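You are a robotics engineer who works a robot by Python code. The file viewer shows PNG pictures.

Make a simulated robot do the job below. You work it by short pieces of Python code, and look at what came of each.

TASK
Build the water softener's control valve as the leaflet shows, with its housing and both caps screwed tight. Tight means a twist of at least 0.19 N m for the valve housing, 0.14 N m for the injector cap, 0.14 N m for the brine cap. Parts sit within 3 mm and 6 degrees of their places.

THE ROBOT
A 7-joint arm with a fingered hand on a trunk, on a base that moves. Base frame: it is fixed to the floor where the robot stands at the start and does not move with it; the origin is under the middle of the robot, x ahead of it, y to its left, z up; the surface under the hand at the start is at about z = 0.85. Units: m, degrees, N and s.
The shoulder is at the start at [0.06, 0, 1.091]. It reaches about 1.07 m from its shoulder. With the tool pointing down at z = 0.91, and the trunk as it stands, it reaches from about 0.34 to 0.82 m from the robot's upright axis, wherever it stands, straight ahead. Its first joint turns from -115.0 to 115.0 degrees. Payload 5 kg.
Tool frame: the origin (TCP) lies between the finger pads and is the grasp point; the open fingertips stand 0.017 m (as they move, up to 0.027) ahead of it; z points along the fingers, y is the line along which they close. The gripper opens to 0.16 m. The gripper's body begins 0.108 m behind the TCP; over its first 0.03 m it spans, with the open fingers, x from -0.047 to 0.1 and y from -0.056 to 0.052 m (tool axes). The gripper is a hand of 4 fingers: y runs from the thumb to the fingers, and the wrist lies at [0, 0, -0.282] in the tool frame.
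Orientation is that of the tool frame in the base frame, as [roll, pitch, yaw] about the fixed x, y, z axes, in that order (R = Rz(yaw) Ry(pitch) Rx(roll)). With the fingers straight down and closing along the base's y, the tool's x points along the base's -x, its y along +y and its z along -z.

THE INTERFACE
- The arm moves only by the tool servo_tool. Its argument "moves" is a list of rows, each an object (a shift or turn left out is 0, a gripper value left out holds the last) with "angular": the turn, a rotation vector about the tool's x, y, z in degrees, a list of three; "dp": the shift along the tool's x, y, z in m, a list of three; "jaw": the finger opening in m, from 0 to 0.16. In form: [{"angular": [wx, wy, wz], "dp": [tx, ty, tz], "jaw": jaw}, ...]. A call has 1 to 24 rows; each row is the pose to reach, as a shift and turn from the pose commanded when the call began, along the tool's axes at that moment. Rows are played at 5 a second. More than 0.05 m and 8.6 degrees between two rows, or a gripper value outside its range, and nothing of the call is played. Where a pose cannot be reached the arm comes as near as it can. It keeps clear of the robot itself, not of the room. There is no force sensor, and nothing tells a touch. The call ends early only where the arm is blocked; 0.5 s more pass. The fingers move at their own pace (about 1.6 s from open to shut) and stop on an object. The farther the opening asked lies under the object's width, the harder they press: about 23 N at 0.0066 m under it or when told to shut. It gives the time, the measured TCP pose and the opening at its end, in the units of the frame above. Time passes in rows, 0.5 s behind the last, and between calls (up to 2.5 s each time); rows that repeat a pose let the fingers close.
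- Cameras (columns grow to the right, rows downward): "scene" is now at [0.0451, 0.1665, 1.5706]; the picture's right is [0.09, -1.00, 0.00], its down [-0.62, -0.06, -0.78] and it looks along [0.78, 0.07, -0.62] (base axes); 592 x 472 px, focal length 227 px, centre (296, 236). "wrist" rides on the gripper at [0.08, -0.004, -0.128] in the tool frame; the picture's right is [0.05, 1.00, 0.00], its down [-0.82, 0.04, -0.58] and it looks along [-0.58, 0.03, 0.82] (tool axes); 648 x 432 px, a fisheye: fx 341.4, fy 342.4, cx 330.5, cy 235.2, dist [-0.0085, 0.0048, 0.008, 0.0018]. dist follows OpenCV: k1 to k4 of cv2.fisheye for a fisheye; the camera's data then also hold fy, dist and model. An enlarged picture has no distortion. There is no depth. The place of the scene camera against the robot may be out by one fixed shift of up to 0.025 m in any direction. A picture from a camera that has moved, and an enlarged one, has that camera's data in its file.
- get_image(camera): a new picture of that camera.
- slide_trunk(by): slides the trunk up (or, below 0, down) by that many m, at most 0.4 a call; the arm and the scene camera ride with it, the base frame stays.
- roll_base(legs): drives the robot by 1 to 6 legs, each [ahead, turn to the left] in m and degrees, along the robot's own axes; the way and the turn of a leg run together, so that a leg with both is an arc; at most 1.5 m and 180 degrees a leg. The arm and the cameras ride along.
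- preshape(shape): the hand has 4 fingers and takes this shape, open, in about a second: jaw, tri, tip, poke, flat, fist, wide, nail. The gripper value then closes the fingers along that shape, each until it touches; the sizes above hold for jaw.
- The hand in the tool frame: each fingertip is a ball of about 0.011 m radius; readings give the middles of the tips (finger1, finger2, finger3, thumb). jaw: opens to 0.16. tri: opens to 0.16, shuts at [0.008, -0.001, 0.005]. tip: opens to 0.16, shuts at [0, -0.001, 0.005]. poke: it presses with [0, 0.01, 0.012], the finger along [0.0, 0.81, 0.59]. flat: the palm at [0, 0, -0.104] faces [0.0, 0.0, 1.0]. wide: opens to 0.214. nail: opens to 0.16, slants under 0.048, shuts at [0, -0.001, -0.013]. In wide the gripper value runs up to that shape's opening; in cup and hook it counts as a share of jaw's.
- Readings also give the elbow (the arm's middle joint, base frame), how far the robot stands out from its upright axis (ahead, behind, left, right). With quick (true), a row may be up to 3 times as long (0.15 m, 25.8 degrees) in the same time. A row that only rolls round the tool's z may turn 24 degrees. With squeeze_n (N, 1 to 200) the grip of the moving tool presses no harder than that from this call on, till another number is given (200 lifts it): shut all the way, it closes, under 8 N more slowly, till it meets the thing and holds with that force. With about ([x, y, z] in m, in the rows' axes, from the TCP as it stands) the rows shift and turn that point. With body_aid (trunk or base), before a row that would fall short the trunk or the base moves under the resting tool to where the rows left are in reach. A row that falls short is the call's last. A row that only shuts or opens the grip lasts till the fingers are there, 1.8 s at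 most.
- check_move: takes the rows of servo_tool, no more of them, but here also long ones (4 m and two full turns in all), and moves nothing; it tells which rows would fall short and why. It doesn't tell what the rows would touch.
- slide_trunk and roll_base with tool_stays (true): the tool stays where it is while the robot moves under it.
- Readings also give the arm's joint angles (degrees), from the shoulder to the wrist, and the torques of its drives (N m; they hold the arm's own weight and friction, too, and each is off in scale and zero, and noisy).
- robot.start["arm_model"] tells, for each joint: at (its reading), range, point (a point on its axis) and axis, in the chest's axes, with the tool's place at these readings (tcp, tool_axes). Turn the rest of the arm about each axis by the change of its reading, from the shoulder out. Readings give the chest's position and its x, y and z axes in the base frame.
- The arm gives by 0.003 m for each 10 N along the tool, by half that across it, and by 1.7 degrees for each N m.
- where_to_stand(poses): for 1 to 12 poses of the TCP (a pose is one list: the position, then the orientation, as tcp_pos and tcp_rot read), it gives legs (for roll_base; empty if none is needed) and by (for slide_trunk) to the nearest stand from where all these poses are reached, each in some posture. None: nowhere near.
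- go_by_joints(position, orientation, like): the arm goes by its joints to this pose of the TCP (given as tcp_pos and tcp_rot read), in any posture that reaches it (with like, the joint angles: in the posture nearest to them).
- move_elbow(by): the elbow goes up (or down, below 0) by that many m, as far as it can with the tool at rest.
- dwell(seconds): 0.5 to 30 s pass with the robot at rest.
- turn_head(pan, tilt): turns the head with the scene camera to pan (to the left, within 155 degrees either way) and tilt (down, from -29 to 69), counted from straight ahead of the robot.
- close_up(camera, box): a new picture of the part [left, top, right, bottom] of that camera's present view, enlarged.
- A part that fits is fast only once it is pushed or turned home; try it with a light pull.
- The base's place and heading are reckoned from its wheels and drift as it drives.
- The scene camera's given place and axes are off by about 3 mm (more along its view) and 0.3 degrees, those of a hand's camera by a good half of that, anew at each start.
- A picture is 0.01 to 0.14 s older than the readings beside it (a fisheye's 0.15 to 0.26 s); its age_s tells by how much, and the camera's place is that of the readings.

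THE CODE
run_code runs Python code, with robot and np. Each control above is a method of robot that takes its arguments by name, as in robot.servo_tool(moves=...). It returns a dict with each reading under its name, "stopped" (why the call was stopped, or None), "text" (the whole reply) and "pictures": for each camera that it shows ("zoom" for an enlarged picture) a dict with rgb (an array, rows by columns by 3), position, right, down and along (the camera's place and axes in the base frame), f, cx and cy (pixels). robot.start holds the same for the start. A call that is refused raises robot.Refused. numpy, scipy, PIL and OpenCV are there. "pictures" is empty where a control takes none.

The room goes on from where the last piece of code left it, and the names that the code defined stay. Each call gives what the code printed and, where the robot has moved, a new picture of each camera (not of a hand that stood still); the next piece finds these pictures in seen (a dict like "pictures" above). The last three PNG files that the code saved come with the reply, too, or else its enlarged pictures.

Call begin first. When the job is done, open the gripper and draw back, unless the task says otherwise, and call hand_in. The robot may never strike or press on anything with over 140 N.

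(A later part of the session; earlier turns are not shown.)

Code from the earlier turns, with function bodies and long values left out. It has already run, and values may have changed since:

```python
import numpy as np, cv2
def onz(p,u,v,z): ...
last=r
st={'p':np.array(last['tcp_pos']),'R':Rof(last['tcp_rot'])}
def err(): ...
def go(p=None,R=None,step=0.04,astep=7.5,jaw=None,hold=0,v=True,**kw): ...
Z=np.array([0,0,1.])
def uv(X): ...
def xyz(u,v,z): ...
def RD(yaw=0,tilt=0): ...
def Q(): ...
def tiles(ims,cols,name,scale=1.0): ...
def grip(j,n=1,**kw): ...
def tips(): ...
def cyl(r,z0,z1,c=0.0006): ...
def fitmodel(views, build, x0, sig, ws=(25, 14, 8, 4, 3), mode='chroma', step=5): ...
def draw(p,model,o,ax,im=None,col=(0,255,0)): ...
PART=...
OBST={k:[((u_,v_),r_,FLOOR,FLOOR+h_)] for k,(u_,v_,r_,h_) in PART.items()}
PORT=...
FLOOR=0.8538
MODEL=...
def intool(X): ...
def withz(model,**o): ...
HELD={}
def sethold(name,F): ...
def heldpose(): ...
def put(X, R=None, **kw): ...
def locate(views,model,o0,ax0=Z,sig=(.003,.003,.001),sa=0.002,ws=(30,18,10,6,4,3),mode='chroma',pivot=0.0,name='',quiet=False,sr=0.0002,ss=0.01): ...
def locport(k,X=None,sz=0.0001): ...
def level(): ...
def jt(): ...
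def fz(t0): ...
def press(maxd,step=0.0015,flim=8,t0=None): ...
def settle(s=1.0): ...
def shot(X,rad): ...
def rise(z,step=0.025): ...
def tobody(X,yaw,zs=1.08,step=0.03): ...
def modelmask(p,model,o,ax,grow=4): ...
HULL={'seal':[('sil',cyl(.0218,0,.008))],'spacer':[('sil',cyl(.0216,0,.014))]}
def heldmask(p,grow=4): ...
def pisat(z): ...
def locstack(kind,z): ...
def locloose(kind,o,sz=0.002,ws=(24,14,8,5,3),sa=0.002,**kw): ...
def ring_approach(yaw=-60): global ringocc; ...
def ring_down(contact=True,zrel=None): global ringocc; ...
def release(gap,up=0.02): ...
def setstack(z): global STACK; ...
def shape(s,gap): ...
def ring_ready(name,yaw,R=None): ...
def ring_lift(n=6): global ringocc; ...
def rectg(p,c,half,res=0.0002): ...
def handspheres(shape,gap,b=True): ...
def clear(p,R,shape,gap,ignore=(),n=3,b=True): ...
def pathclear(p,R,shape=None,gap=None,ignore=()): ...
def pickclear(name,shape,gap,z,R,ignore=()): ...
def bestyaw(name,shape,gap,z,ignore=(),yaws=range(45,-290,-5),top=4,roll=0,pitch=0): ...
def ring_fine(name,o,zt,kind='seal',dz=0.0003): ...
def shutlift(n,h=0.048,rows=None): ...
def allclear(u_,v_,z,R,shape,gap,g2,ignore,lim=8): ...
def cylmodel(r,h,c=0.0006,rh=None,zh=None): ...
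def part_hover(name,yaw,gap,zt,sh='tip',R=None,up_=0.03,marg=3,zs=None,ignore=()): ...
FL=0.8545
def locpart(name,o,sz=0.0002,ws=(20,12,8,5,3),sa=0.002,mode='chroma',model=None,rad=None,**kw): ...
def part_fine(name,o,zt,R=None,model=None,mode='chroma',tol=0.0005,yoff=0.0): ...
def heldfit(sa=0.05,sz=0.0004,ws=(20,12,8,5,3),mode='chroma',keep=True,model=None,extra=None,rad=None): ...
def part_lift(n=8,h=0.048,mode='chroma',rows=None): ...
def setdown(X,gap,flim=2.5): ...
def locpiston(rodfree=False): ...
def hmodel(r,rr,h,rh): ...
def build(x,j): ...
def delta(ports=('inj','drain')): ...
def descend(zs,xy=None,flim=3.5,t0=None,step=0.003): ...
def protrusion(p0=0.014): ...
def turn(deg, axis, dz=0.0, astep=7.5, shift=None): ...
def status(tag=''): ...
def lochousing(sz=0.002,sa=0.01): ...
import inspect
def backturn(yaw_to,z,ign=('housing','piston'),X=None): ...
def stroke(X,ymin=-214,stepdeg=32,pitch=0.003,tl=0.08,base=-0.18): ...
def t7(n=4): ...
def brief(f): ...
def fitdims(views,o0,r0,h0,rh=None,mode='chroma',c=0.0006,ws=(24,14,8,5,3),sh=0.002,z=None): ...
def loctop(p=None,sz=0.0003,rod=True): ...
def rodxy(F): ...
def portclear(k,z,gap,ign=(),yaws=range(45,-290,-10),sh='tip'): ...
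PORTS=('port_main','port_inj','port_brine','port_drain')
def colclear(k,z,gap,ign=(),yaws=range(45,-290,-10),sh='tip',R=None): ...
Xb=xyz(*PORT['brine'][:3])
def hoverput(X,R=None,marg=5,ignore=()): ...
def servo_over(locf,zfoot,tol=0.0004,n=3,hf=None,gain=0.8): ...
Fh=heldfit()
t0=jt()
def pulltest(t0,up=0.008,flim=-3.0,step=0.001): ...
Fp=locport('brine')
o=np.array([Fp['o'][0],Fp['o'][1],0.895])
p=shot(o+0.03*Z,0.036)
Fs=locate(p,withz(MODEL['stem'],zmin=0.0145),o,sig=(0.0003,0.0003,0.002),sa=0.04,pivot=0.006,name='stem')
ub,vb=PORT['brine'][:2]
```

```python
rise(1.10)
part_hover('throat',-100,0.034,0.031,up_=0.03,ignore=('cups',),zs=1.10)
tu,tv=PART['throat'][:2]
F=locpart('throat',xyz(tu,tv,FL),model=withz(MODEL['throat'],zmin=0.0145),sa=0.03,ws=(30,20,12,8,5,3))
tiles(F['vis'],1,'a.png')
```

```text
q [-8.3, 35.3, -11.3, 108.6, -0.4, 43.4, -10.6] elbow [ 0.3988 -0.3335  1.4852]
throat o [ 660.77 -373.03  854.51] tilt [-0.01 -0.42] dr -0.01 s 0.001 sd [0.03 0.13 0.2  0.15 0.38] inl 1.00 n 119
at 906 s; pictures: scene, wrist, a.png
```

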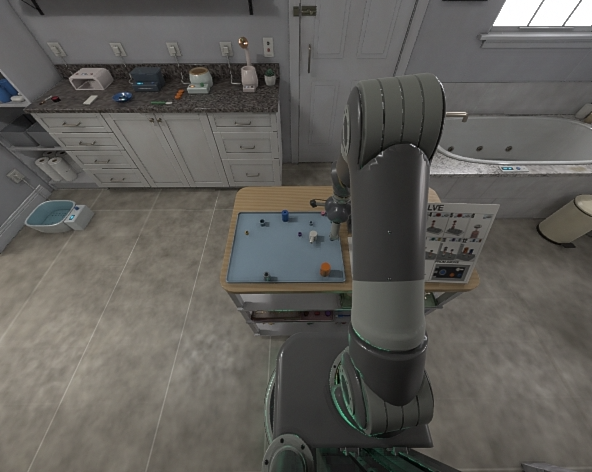

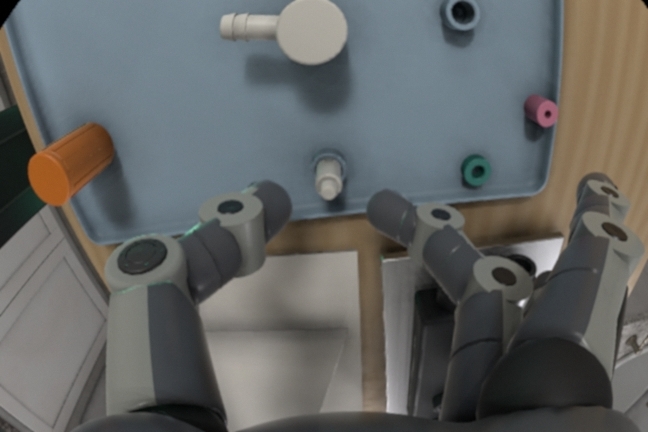

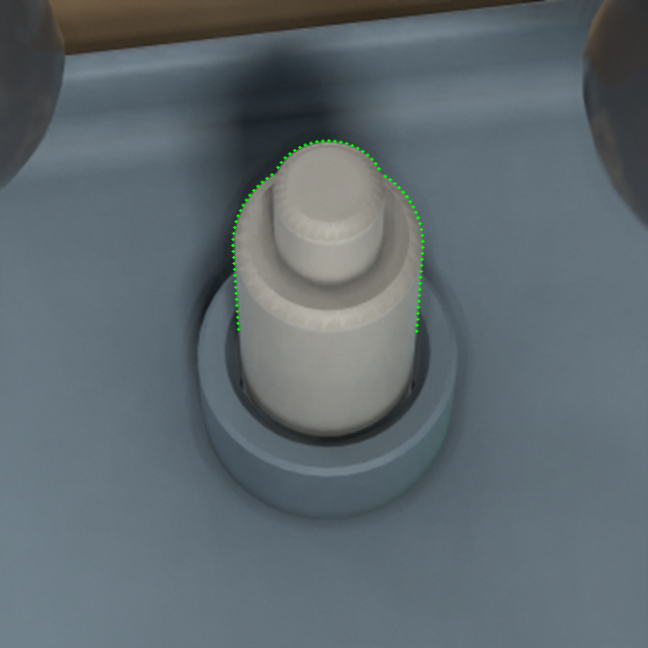

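```python
HULL['throat']=[('sil',cyl(0.0076,0,0.0317)),('sil',cyl(0.0046,0.031,0.0397))]
F=part_fine('throat',F['o'],0.031,model=withz(MODEL['throat'],zmin=0.0145))
status()
F=part_lift(8,0.056)
status()
```

```text
throat o [ 660.63 -372.99  854.51] tilt [ 0.01 -0.02] dr -0.02 s -0.003 sd [0.02 0.13 0.2  0.08 0.11] inl 1.00 n 128
[ 0.0155 -0.1497  0.    ]
gap 0.0335 [[30.0, 125.7, -14.9], [0.1, 27.2, 6.1], [-30.2, 124.1, -15.5], [0.0, -29.8, 4.0]]
 yaw -100 z 885.5 err [ 0.6  0.3 -0.8] [ 0.   0.1 -0.3] T [ -2.36 -26.18  -2.56 -11.21   0.13   0.31  -0.23] gap 0.0335
gap 0.0091 [[30.6, 93.9, 3.9], [-0.5, 14.6, 5.6], [-30.2, 97.9, 4.4], [0.2, -17.3, 4.5]]
throat o [ 659.67 -373.61  908.54] tilt [2.03 0.57] dr -0.02 s -0.000 sd [0.04 0.23 0.38 0.07 0.19] inl 1.00 n 110
  in hand tilt [0.91 1.9 ] foot [-0.76 -0.99 30.96]
 yaw -100 z 939.5 err [ 0.8  0.1 -0.7] [ 0.   0.1 -0.3] T [ -2.03 -25.09  -2.22 -12.41   0.15   0.3   -0.21] gap 0.0091
at 913 s; pictures: scene, wrist, a.png, b.png
```

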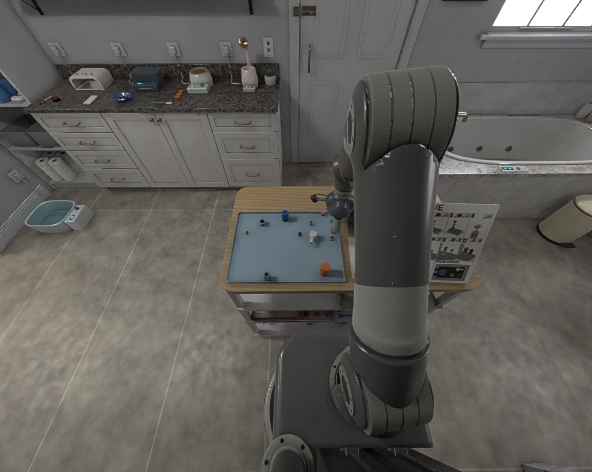

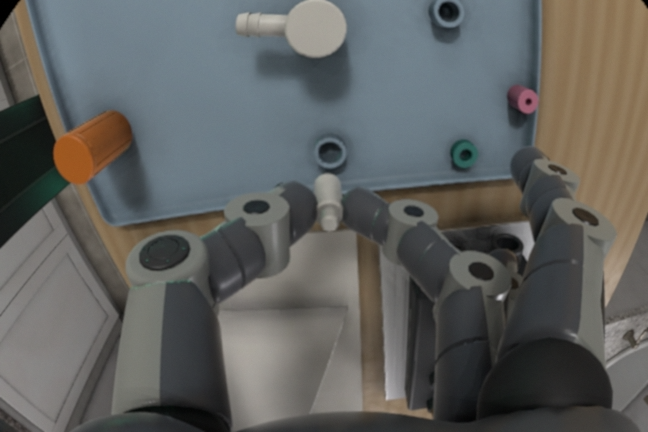

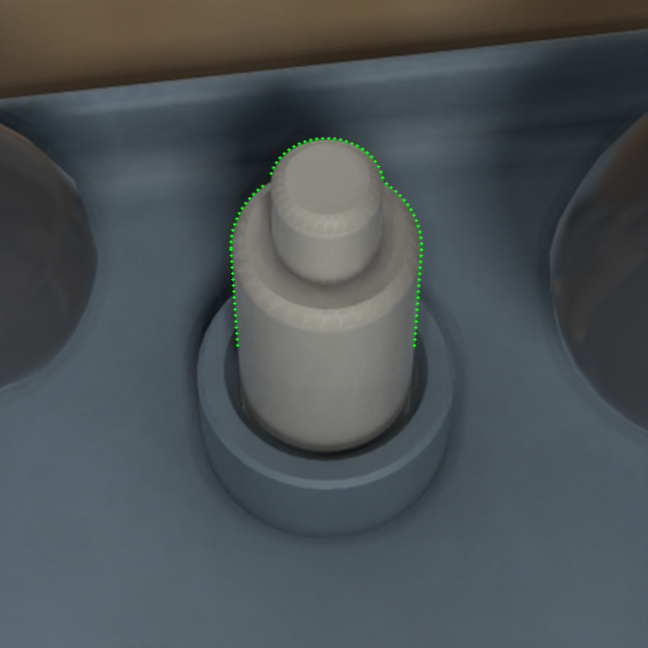

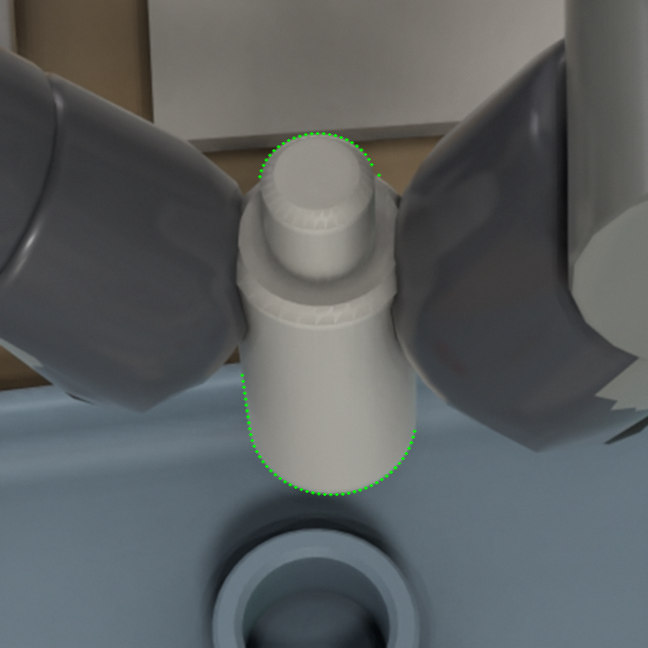

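```python
B=colclear('inj',0.926,0.009,PORTS+('body',),yaws=range(-75,-170,-5)); B2=colclear('inj',0.926,0.03,PORTS+('body',),yaws=range(-75,-170,-5))
for y in B: print(y,B[y],B2[y])
```

```text
-75 (5.8, 'housing', 'f1') (5.8, 'housing', 'f1')
-80 (11.6, 'housing', 'f1') (11.6, 'housing', 'f1')
-85 (16.4, 'knob', 'f1') (16.4, 'knob', 'f1')
-90 (14.0, 'knob', 'cam') (14.0, 'knob', 'cam')
-95 (12.6, 'knob', 'cam') (12.6, 'knob', 'cam')
-100 (12.5, 'knob', 'cam') (12.5, 'knob', 'cam')
-105 (12.5, 'knob', 'cam') (12.5, 'knob', 'cam')
-110 (12.5, 'knob', 'cam') (12.5, 'knob', 'cam')
-115 (12.5, 'knob', 'cam') (12.5, 'knob', 'cam')
-120 (12.5, 'knob', 'cam') (12.5, 'knob', 'cam')
-125 (13.3, 'knob', 'cam') (13.3, 'knob', 'cam')
-130 (15.7, 'knob', 'cam') (15.7, 'knob', 'cam')
-135 (19.0, 'knob', 'palm') (19.0, 'knob', 'palm')
-140 (17.9, 'knob', 'palm') (17.9, 'knob', 'palm')
-145 (16.8, 'stem', 'f2') (16.3, 'stem', 'f2')
-150 (13.0, 'stem', 'f2') (12.0, 'stem', 'f2')
-155 (9.2, 'stem', 'f2') (7.6, 'stem', 'f2')
-160 (4.6, 'housing', 'th') (3.3, 'stem', 'f2')
-165 (-0.3, 'housing', 'th') (-1.7, 'housing', 'th')
at 913 s; pictures: none, as the robot has not moved
```

```python
Xi=xyz(*PORT['inj'][:3])
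tobody(Xi,-140,zs=1.10)
hoverput(Xi+0.03*Z)
Fh=heldfit()
put(Xi+0.018*Z,level(),v=False)
Fp=locport('inj')
Fh=heldfit()
tiles([Fp['vis'][0],Fh['vis'][0]],2,'a.png'); status(); Q()
```

```text
throat o [ 742.62 -594.09  937.  ] tilt [0.3 0. ] dr 0.05 s 0.002 sd [0.16 0.17 0.38 0.18 0.15] inl 0.95 n 105
  in hand tilt [1.14 2.09] foot [-0.74 -1.02 30.93]
inj o [ 742.58 -594.55  906.95] tilt [ 0.01 -0.02] dr 0.18 s -0.012 sd [0.04 0.04 0.1  0.11 0.11] inl 0.80 n 246
throat o [ 742.68 -594.08  925.  ] tilt [-0.13  0.04] dr 0.07 s 0.001 sd [0.16 0.16 0.39 0.17 0.16] inl 0.89 n 104
  in hand tilt [1.06 1.97] foot [-0.68 -1.04 30.89]
 yaw -140 z 955.9 err [-0.3 -0.4 -1.3] [ 0.  -0.2 -0. ] T [ -2.05 -30.93  -4.67 -15.06   0.14   0.2   -0.21] gap 0.0091
q [7.3, 45.0, -20.3, 84.4, 2.0, 59.9, 1.2] elbow [ 0.4364 -0.4144  1.4406]
at 923 s; pictures: scene, wrist, a.png
```

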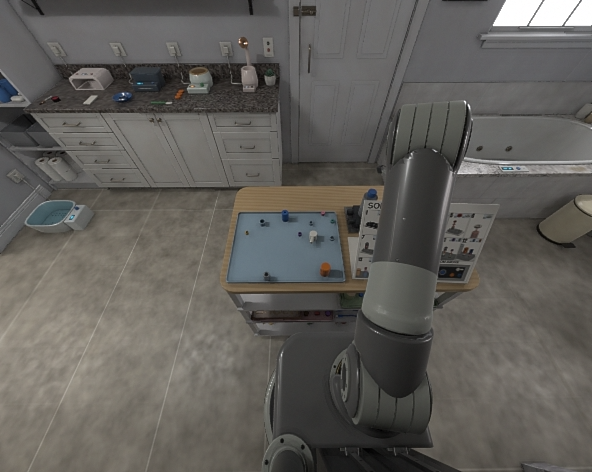

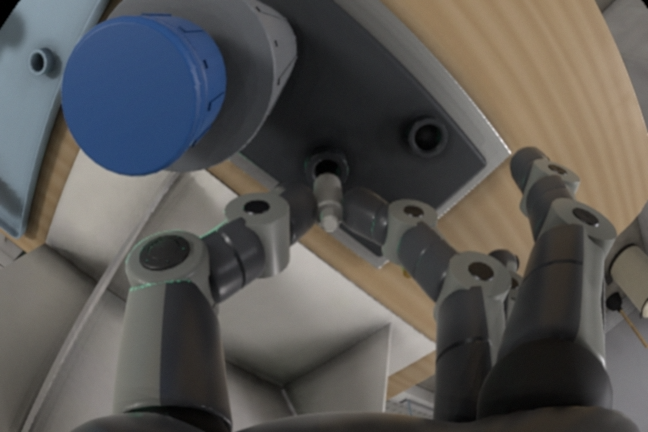

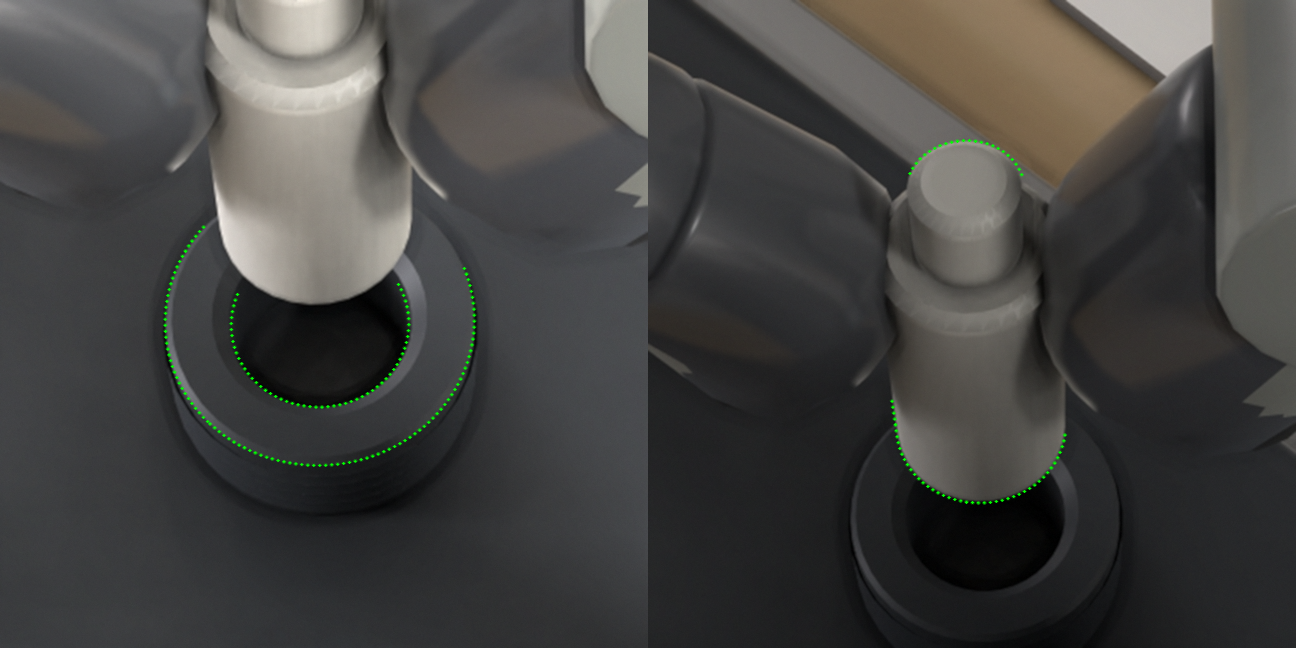

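```python
put(np.array([Fp['o'][0],Fp['o'][1],Xi[2]+0.004]),step=0.008,v=False)
Fh=heldfit()
Fp=servo_over(lambda:locport('inj',Fp['o']),None)
settle(); t0=jt()
d=press(0.020,step=0.002,flim=3.5,t0=t0)
print(uv(heldpose()[0])); status()
p=shot(heldpose()[0]+0.018*Z,0.028)
```

```text
throat o [ 742.6  -594.54  911.02] tilt [ 0.03 -0.06] dr 0.08 s 0.002 sd [0.16 0.17 0.39 0.17 0.16] inl 0.97 n 102
  in hand tilt [1.12 2.15] foot [-0.66 -1.03 30.84]
inj o [ 742.84 -595.    906.95] tilt [ 0.02 -0.01] dr 0.18 s -0.009 sd [0.05 0.05 0.1  0.11 0.11] inl 0.88 n 189
  e [ 0.24 -0.46]
inj o [ 743.01 -595.37  906.95] tilt [ 0.01 -0.01] dr 0.18 s -0.008 sd [0.05 0.05 0.1  0.11 0.11] inl 0.85 n 189
  e [ 0.22 -0.46]
inj o [ 743.03 -594.79  906.95] tilt [ 0.02 -0.01] dr 0.17 s -0.005 sd [0.05 0.05 0.1  0.11 0.11] inl 0.84 n 199
  e [0.06 0.49]
down 2.0  zerr -0.3  F 0.8 gap 0.0091
down 4.0  zerr -0.4  F 1.0 gap 0.0091
down 6.0  zerr -1.2  F -0.4 gap 0.0091
down 8.0  zerr -0.8  F 1.2 gap 0.0091
down 10.0  zerr -0.6  F -0.1 gap 0.0091
down 12.0  zerr 0.0  F 1.0 gap 0.0091
down 14.0  zerr -0.3  F 0.8 gap 0.0091
down 16.0  zerr 1.2  F 3.4 gap 0.0094
down 18.0  zerr 2.7  F 7.0 gap 0.0097
[ 0.743  -0.5949  0.893 ]
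 yaw -140 z 923.9 err [-0.7 -0.1  2.7] [-0.1 -0.3 -0.1] T [ -1.32 -27.55  -3.71 -10.68   0.07   0.33  -0.2 ] gap 0.0097
at 934 s; pictures: scene, wrist, 1394_zoom.png, 1397_zoom.png, 1410_zoom.png
```

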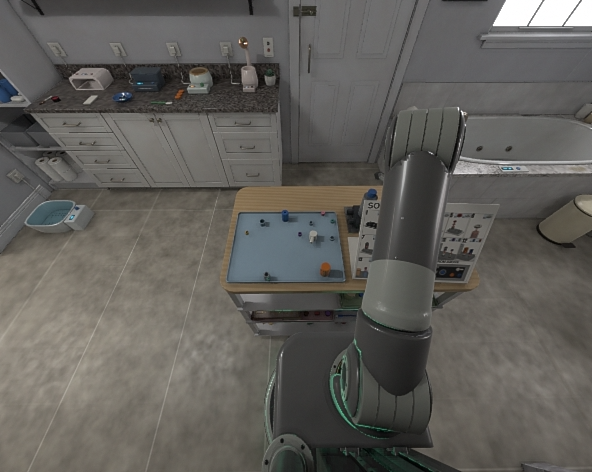

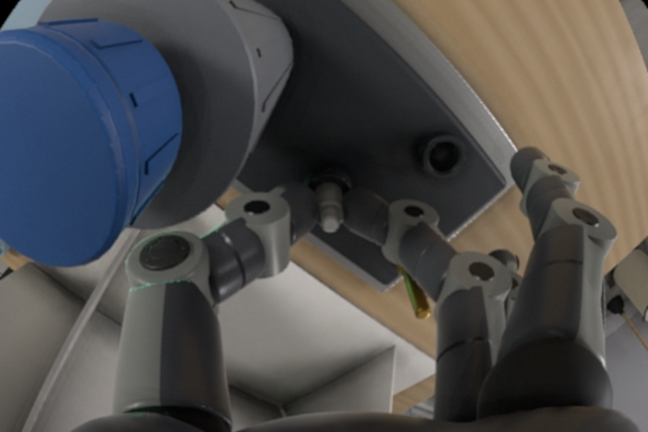

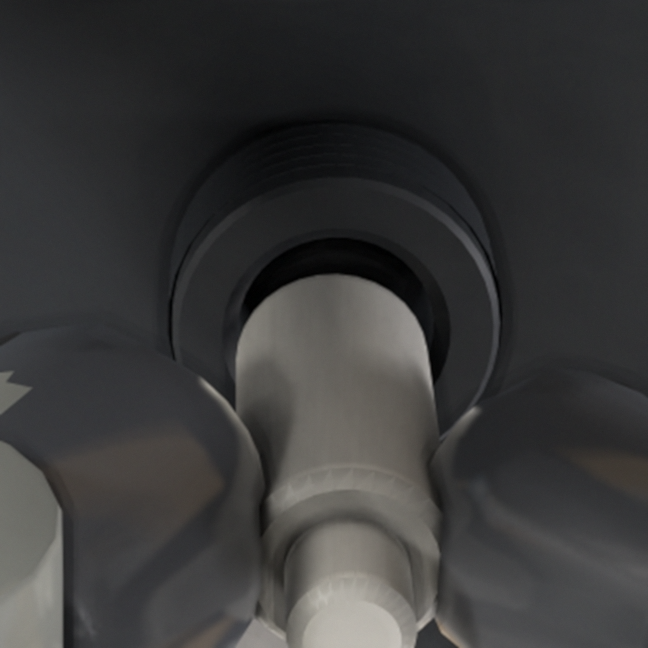

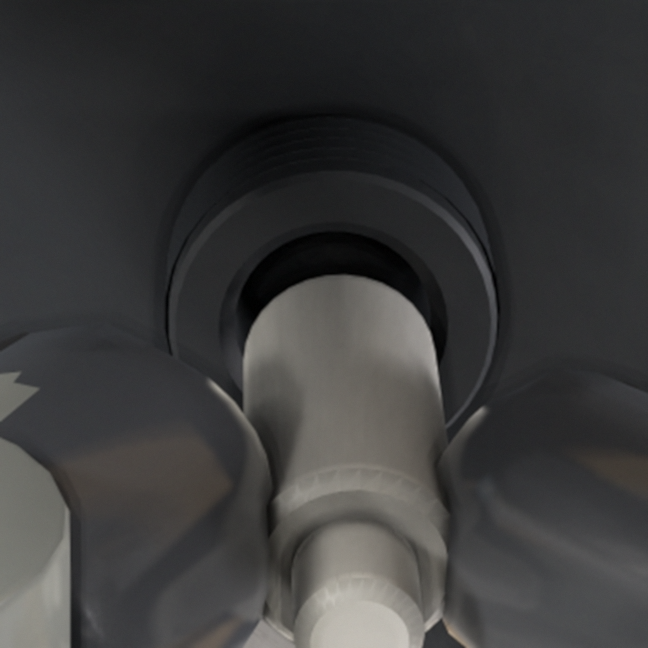

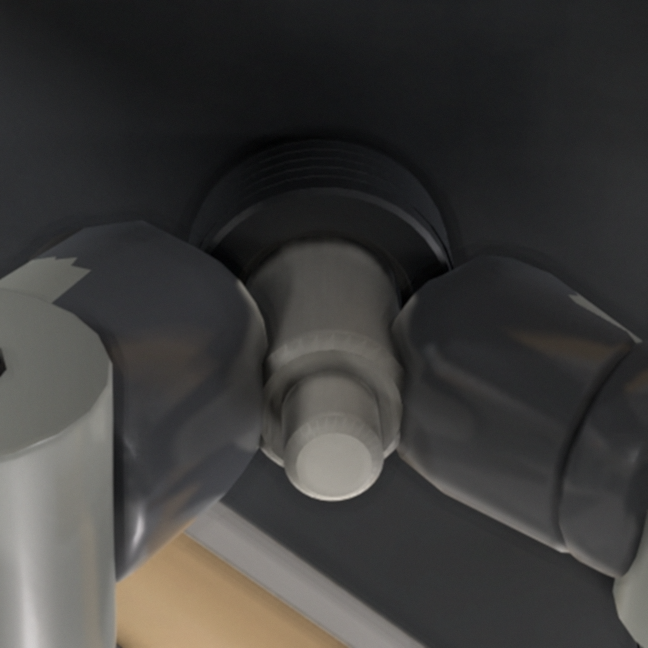

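```python
pulltest(t0,0.007)
go(st['p']+0.003*Z,v=False); print(fz(t0))
release(0.03,0.028)
ui,vi=PORT['inj'][:2]
Fp=locport('inj')
o=np.array([Fp['o'][0],Fp['o'][1],0.895])
p=shot(o+0.022*Z,0.03)
Fs=locate(p,withz(MODEL['throat'],zmin=0.0145),o,sig=(0.0003,0.0003,0.002),sa=0.04,pivot=0.006,name='throat')
tiles([Fp['vis'][0],Fs['vis'][0]],2,'a.png')
OBST['throat']=[((ui,vi),0.0073,0.895,0.9263),((ui,vi),0.0043,0.895,0.934)]
```

```text
up 2 F 2.5 zerr 1.0 gap 9.7
up 3 F 1.4 zerr 0.3 gap 9.7
up 4 F 0.2 zerr -1.4 gap 9.7
up 5 F -0.4 zerr -0.4 gap 9.7
up 6 F 0.1 zerr -0.5 gap 9.7
up 7 F 0.1 zerr 0.0 gap 9.7
back F 7.5 zerr 2.5
1.6694440239204333
inj o [ 743.4  -595.72  906.96] tilt [-0.01 -0.03] dr 0.15 s -0.012 sd [0.03 0.03 0.1  0.11 0.11] inl 0.82 n 262
throat o [ 743.29 -595.46  894.35] tilt [-0.31 -0.31] dr 0.15 s 0.003 sd [0.21 0.22 0.73 0.37 0.39] inl 0.96 n 95
at 942 s; pictures: scene, wrist, a.png
```

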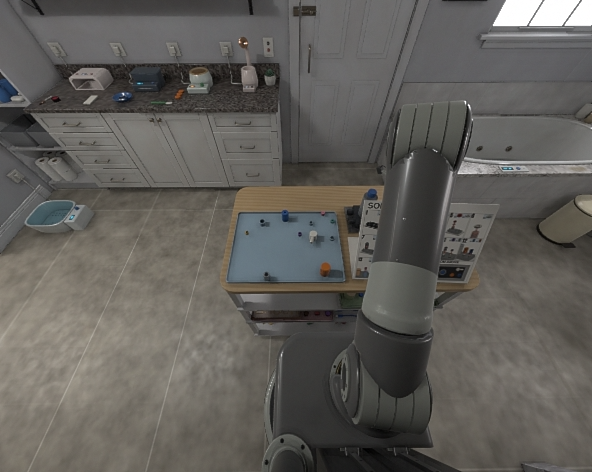

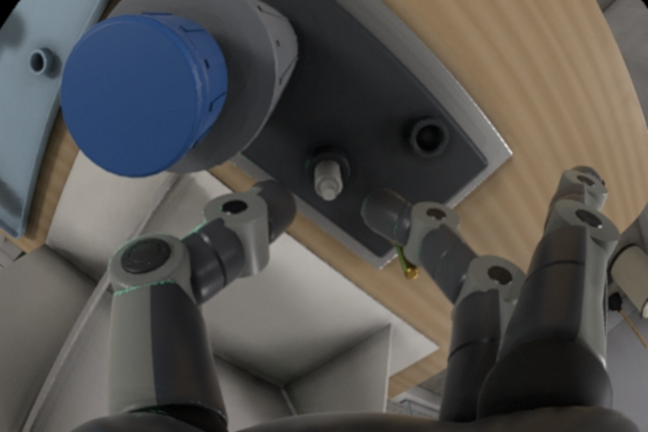

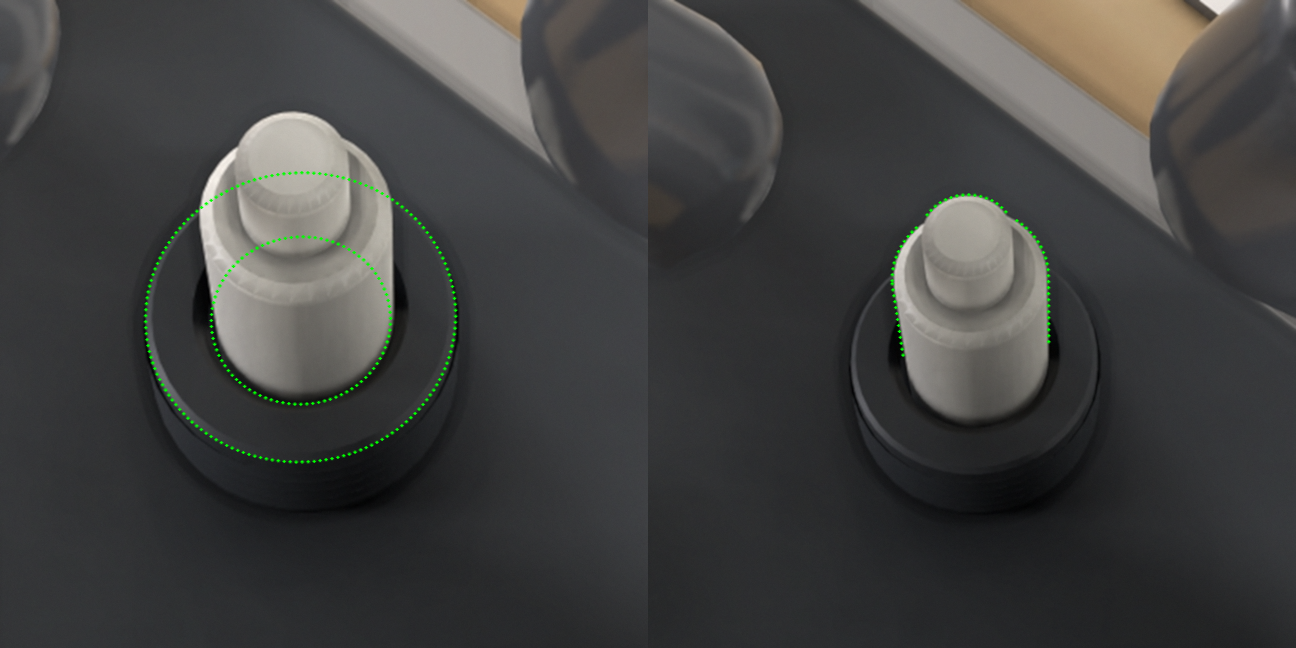

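```python
rise(1.10)
brief(handspheres)
print(bestyaw('teal','nail',0.029,FLOOR-0.0015,top=8))
tu,tv=PART['teal'][:2]
for y in (-80,-85,-90,-95,-100,-110,-120,-260,-270,-280):
    print(y,clear(xyz(tu,tv,FLOOR-0.0015),RD(y),'nail',0.029,ignore=('teal',),n=4,b=False))
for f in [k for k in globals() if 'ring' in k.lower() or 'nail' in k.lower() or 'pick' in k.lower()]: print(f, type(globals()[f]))
```

```text
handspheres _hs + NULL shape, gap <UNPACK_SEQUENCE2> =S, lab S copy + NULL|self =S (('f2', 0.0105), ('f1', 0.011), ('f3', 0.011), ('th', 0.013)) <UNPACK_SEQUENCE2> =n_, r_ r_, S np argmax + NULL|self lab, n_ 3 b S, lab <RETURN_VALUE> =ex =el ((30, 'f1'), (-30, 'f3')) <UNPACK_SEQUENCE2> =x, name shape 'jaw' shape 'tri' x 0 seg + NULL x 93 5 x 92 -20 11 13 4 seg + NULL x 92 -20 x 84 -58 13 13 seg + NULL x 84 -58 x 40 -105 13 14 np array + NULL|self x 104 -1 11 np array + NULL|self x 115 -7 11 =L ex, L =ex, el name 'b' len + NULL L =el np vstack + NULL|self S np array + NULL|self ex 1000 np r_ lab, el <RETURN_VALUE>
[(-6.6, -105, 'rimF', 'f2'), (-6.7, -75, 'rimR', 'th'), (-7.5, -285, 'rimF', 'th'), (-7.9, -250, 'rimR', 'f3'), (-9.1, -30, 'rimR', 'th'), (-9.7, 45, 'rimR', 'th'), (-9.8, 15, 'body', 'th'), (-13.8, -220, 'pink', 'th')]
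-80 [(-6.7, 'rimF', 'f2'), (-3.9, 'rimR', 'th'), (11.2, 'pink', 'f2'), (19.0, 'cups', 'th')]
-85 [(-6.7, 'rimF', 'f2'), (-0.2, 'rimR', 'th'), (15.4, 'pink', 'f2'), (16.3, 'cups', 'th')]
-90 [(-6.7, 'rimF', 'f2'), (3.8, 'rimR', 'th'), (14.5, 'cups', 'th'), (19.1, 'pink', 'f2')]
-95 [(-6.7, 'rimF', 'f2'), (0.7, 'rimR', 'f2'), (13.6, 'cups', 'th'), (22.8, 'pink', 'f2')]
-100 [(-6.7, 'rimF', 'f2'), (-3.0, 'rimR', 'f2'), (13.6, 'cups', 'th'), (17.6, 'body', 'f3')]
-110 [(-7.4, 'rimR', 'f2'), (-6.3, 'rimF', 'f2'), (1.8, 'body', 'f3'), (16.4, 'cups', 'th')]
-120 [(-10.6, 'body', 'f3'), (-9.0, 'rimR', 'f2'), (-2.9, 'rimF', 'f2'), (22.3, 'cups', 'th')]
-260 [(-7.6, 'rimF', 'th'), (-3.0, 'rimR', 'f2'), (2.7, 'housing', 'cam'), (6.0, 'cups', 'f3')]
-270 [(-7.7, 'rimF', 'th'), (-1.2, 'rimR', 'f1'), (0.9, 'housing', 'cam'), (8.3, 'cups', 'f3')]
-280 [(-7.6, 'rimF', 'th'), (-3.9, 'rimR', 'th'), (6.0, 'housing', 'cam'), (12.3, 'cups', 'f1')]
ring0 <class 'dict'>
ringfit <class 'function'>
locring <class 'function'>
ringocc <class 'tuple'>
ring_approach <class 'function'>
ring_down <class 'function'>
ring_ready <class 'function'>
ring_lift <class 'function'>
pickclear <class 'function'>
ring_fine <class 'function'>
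at 944 s; pictures: scene, wrist
```

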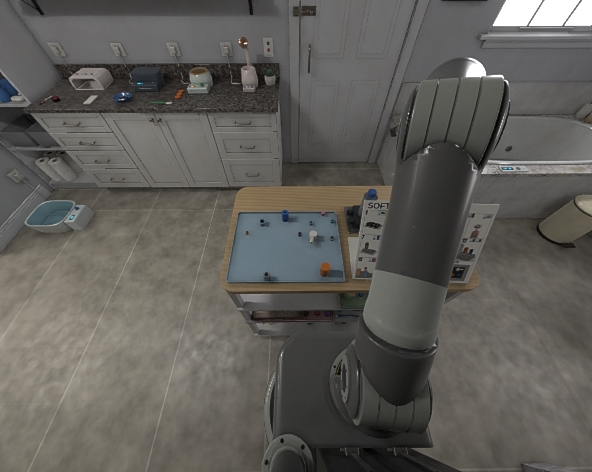

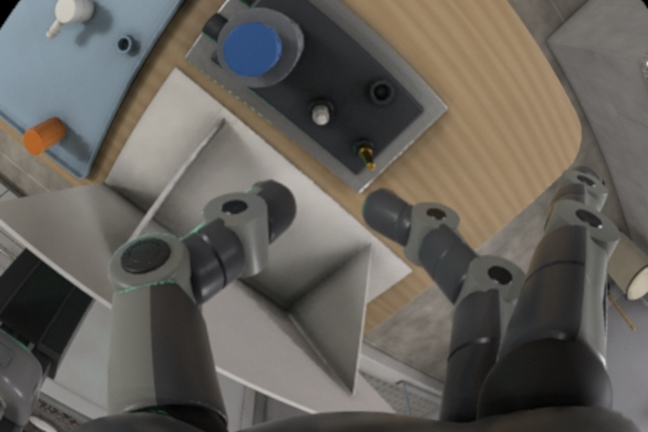

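```python
OBST['cups']=[c for c in OBST['cups']]
save=PART['teal']
res=[]
for du in (0,-0.01,-0.02,-0.03,-0.04):
    for dv in (0,0.015,0.03,0.045,0.06):
        PART['teal']=(save[0]+du,save[1]+dv,save[2],save[3])
        b=bestyaw('teal','nail',0.029,FLOOR-0.0015,top=2,yaws=range(45,-290,-10))
        res.append((b[0][0],du,dv,b))
PART['teal']=save
for r_ in sorted(res,reverse=True)[:8]: print(r_)
print(bestyaw('teal','tip',0.03,FLOOR+0.018,top=4))
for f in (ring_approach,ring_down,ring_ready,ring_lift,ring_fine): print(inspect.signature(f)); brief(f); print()
```

```text
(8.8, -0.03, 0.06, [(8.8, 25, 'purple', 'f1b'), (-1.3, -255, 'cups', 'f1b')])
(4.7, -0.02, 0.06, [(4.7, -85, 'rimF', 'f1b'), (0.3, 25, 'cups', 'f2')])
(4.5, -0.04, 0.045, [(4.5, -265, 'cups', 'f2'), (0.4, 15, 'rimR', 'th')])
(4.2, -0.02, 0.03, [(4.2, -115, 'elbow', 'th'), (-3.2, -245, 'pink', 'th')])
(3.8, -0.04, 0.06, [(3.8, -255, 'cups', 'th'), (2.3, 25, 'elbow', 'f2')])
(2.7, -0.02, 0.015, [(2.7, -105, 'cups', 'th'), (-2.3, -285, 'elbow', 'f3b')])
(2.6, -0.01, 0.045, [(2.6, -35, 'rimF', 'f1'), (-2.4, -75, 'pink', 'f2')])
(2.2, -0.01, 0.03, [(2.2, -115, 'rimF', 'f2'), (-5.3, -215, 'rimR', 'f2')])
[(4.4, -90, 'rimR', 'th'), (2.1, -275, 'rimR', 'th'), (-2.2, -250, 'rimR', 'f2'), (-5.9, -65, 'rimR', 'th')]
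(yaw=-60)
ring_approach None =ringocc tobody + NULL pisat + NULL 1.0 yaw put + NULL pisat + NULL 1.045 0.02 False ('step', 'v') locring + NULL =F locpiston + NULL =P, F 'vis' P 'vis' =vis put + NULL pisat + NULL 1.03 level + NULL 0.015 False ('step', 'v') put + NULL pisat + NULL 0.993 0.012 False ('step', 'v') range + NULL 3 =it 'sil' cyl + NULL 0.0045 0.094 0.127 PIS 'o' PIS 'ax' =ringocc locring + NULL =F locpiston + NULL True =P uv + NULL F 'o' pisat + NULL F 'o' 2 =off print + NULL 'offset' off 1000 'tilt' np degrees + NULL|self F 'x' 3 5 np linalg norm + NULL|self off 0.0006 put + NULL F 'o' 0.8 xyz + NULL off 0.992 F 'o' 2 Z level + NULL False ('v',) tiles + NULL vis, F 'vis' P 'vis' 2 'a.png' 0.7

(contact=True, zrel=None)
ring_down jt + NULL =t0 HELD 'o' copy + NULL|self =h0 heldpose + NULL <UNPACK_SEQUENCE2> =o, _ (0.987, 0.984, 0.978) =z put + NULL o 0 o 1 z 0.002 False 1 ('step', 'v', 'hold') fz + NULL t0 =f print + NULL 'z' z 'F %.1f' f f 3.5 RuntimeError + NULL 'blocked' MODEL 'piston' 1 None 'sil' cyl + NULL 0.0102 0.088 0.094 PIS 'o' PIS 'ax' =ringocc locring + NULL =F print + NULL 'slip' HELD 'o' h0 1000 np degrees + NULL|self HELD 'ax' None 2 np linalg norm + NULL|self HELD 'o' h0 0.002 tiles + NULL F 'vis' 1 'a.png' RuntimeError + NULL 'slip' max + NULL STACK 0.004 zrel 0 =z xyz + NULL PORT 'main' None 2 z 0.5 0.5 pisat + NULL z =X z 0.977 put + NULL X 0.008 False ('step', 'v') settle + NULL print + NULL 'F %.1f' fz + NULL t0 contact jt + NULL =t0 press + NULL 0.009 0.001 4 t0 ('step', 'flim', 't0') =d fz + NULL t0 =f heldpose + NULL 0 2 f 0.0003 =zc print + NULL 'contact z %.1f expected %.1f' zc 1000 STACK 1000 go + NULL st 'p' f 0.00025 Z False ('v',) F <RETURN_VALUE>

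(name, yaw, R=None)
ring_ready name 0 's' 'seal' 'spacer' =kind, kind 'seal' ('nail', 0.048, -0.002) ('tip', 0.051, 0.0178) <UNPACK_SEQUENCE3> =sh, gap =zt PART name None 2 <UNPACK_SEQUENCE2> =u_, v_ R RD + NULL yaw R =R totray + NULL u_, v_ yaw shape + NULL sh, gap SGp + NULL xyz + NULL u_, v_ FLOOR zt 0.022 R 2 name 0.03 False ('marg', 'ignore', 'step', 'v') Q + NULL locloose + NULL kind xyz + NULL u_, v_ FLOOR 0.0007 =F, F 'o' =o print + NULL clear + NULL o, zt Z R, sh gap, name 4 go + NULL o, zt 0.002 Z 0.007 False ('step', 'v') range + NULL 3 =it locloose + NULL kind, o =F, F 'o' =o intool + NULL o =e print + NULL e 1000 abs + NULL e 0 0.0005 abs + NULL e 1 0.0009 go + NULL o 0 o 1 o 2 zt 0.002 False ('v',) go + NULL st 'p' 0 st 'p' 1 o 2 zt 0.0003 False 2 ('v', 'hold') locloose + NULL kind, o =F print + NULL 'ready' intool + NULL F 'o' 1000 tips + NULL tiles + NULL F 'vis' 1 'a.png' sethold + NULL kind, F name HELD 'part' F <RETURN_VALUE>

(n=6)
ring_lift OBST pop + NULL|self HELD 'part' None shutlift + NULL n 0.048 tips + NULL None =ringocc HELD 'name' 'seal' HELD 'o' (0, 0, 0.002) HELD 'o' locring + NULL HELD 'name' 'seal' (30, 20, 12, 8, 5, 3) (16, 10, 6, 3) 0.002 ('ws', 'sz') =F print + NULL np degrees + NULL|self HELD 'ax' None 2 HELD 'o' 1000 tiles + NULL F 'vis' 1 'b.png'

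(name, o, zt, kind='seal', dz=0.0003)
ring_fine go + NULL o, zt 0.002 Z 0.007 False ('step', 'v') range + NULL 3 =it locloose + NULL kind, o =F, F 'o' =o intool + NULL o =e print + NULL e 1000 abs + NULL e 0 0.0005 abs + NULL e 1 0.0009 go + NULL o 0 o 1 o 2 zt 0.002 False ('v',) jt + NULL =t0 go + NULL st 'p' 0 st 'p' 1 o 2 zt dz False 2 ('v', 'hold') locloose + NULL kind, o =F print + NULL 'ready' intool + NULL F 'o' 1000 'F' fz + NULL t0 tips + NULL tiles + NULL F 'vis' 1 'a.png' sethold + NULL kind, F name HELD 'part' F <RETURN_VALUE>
at 944 s; pictures: none, as the robot has not moved
```

```python
part_hover('teal',-90,0.030,0.018,up_=0.022,zs=1.10)
tu,tv=PART['teal'][:2]
p=shot(xyz(tu,tv,FL+0.004),0.024)
F=fitdims(p,xyz(tu,tv,FL),0.00935,0.008,rh=0.0042,ws=(30,20,12,8,5,3))
tiles(F['vis'],1,'a.png'); status()
```

```text
q [-3.9, 46.7, -8.0, 89.4, -5.6, 52.0, -21.0] elbow [ 0.4514 -0.3482  1.4271]
uv [ 753.12 -384.25  854.5 ] r h rh [9.4  7.37 4.36] sd [0.02 0.03 0.02 0.09 0.01] inl 0.82 n 263
 yaw -90 z 893.8 err [-0.9  0.8 -0.2] [-0.1  0.  -0.2] T [ -1.82 -30.71  -2.3  -13.42   0.08   0.31  -0.22] gap 0.0291
at 951 s; pictures: scene, wrist, a.png
```

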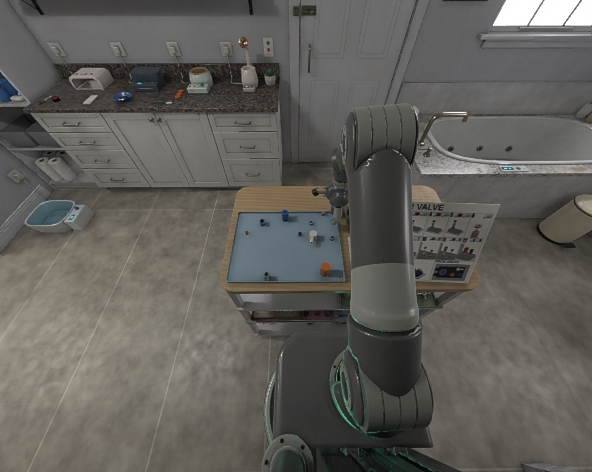

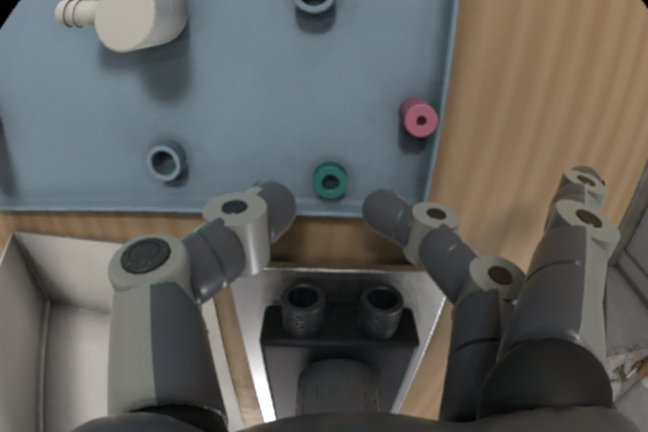

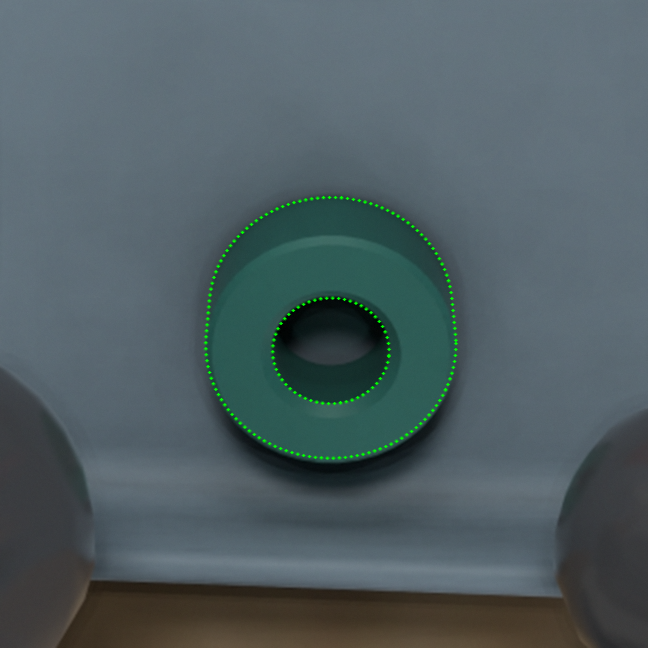

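```python
def ringm(r,h,rh,ch=0.001,c=0.0006):
    return [('sil',cyl(r,0,h,c)),('circ',[(rh,h-ch)],{'mode':'gray','pol':1})]
def fitring(p,o0,r0,h0,rh0,ch=0.001,c=0.0006,mode='chroma',ws=(14,8,5,3),z=None):
    z=FL if z is None else z
    def build(x,j): return ringm(x[2],x[3],x[4],ch,c),np.array([x[0],x[1],z]),Z
    F=fitmodel([p],build,[o0[0],o0[1],r0,h0,rh0],[0.003,0.003,0.001,0.002,0.001],ws=ws,mode=mode,step=4)
    m,o,ax=build(F['x'],0); F.update(o=o,ax=ax,model=m,vis=[draw(p,m,o,ax)])
    print('uv',np.round(uv(o)*1000,2),'r h rh',np.round(F['x'][2:]*1000,2),'sd',np.round(F['sd']*1000,2),'inl %.2f n %d'%(F['inl'],F['n']))
    return F
print('rim top outer',uv(onz(p,330,588,0.863)),'ridge',uv(onz(p,330,565,0.863)))
F=fitring(p,F['o'],0.0094,0.008,0.0043)
MODEL['teal']=F['model']; HULL['teal']=[('sil',cyl(0.0099,-0.0003,0.0085))]
PART['teal']=(tu,tv,0.0094,0.008)
F=part_fine('teal',F['o'],0.0195)
settle(); t0=jt()
d=press(0.004,step=0.001,flim=1.8,t0=t0)
status(); tips()
```

```text
rim top outer [ 0.754  -0.4044  0.863 ] ridge [ 0.7539 -0.4022  0.863 ]
uv [ 753.13 -384.19  854.5 ] r h rh [9.35 8.48 4.36] sd [0.02 0.02 0.02 0.08 0.01] inl 0.98 n 295
teal o [ 752.54 -384.26  854.49] tilt [0.01 0.04] dr -0.00 s -0.003 sd [0.01 0.11 0.2  0.1  0.11] inl 0.98 n 320
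[-0.0669 -0.5833  0.    ]
gap 0.0291 [[30.0, 118.7, -10.1], [-0.5, 24.7, 6.6], [-29.9, 123.7, -14.3], [0.1, -28.0, 4.3]]
down 1.0  zerr -0.1  F 0.1 gap 0.0293
down 2.0  zerr 0.9  F 3.2 gap 0.0294
 yaw -90 z 872.0 err [1.2 1.2 0.9] [-0.1  0.  -0.2] T [ -1.95 -28.75  -1.6  -12.61   0.13   0.21  -0.15] gap 0.0294
gap 0.0294 [[30.0, 118.7, -10.1], [0.5, 24.7, 5.6], [-29.9, 123.7, -14.3], [0.1, -28.0, 4.3]]
at 953 s; pictures: scene, wrist, a.png
```

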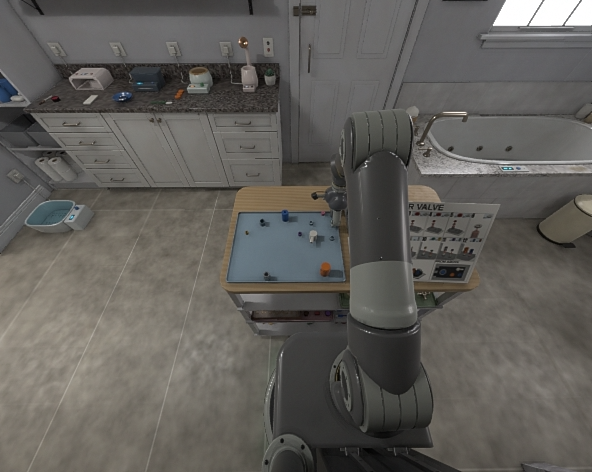

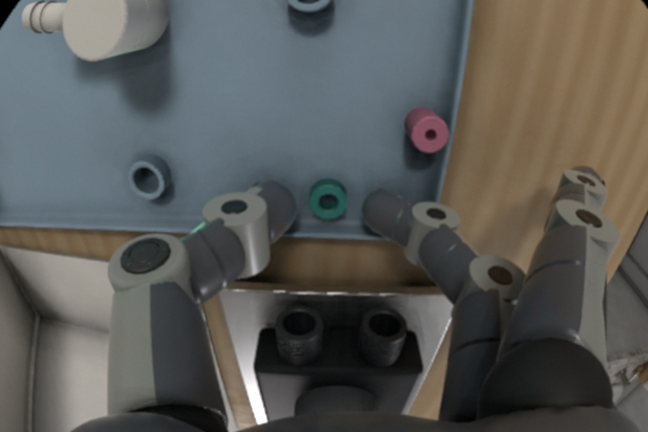

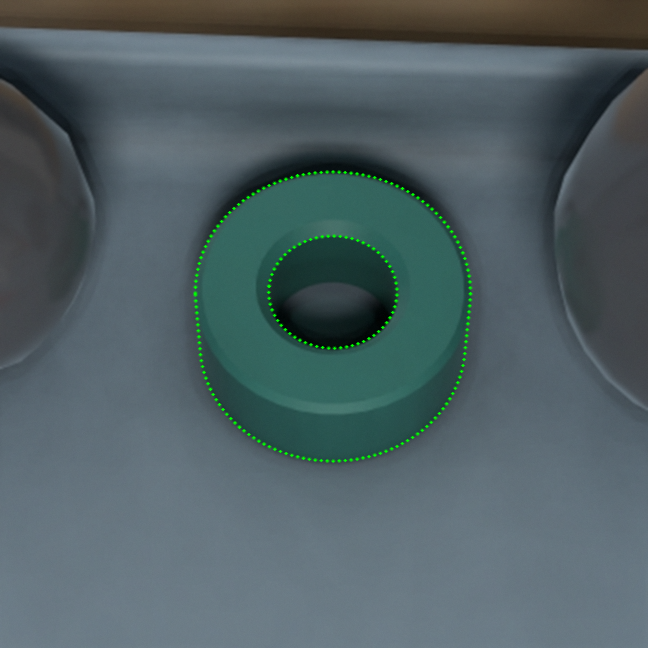

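```python
go(st['p']+0.0005*Z,v=False); print(fz(t0))
F=locpart('teal',F['o']); print(intool(F['o'])*1000)
sethold('teal',F); HELD['part']='teal'; HELD['zg']=0.008
p0=st['p'].copy()
grip(0.0,4,squeeze_n=4)
tips(); print(fz(t0))
Fa=heldfit(sa=0.1,sz=0.001)
go(p0+0.004*Z,step=0.001,v=False)
tips()
Fb=heldfit(sa=0.1,sz=0.003,keep=False,ws=(30,20,12,8,5,3))
tiles([Fa['vis'][0],Fb['vis'][0]],2,'a.png'); status()
```

```text
2.293082155281126
teal o [ 752.63 -384.03  854.47] tilt [0.   0.05] dr -0.01 s -0.005 sd [0.01 0.11 0.2  0.1  0.11] inl 0.98 n 317
[ 0.1574 -0.4969 18.0273]
gap 0.0128 [[29.8, 120.8, -11.5], [-0.4, 14.5, 6.2], [-29.8, 121.8, -12.0], [-0.6, -18.6, 4.0]]
2.876367175333167
teal o [ 751.92 -384.45  854.01] tilt [0.11 0.54] dr 0.00 s -0.002 sd [0.03 0.29 0.52 0.41 0.31] inl 1.00 n 168
  in hand tilt [0.54 0.11] foot [-0.26 -1.21 18.49]
gap 0.0085 [[30.5, 105.1, -0.9], [0.1, 9.8, 4.8], [-29.6, 114.1, -5.8], [0.6, -15.1, 3.9]]
teal o [ 750.59 -384.17  855.67] tilt [0.38 1.54] dr 0.00 s -0.000 sd [0.1  0.76 1.49 1.31 2.22] inl 1.00 n 73
  in hand tilt [1.54 0.38] foot [ 0.02 -2.54 20.83]
 yaw -90 z 876.5 err [-0.3  1.7 -1. ] [-0.1  0.  -0.2] T [ -1.97 -30.31  -2.21 -12.63   0.16   0.32  -0.19] gap 0.0082
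at 959 s; pictures: scene, wrist, a.png
```

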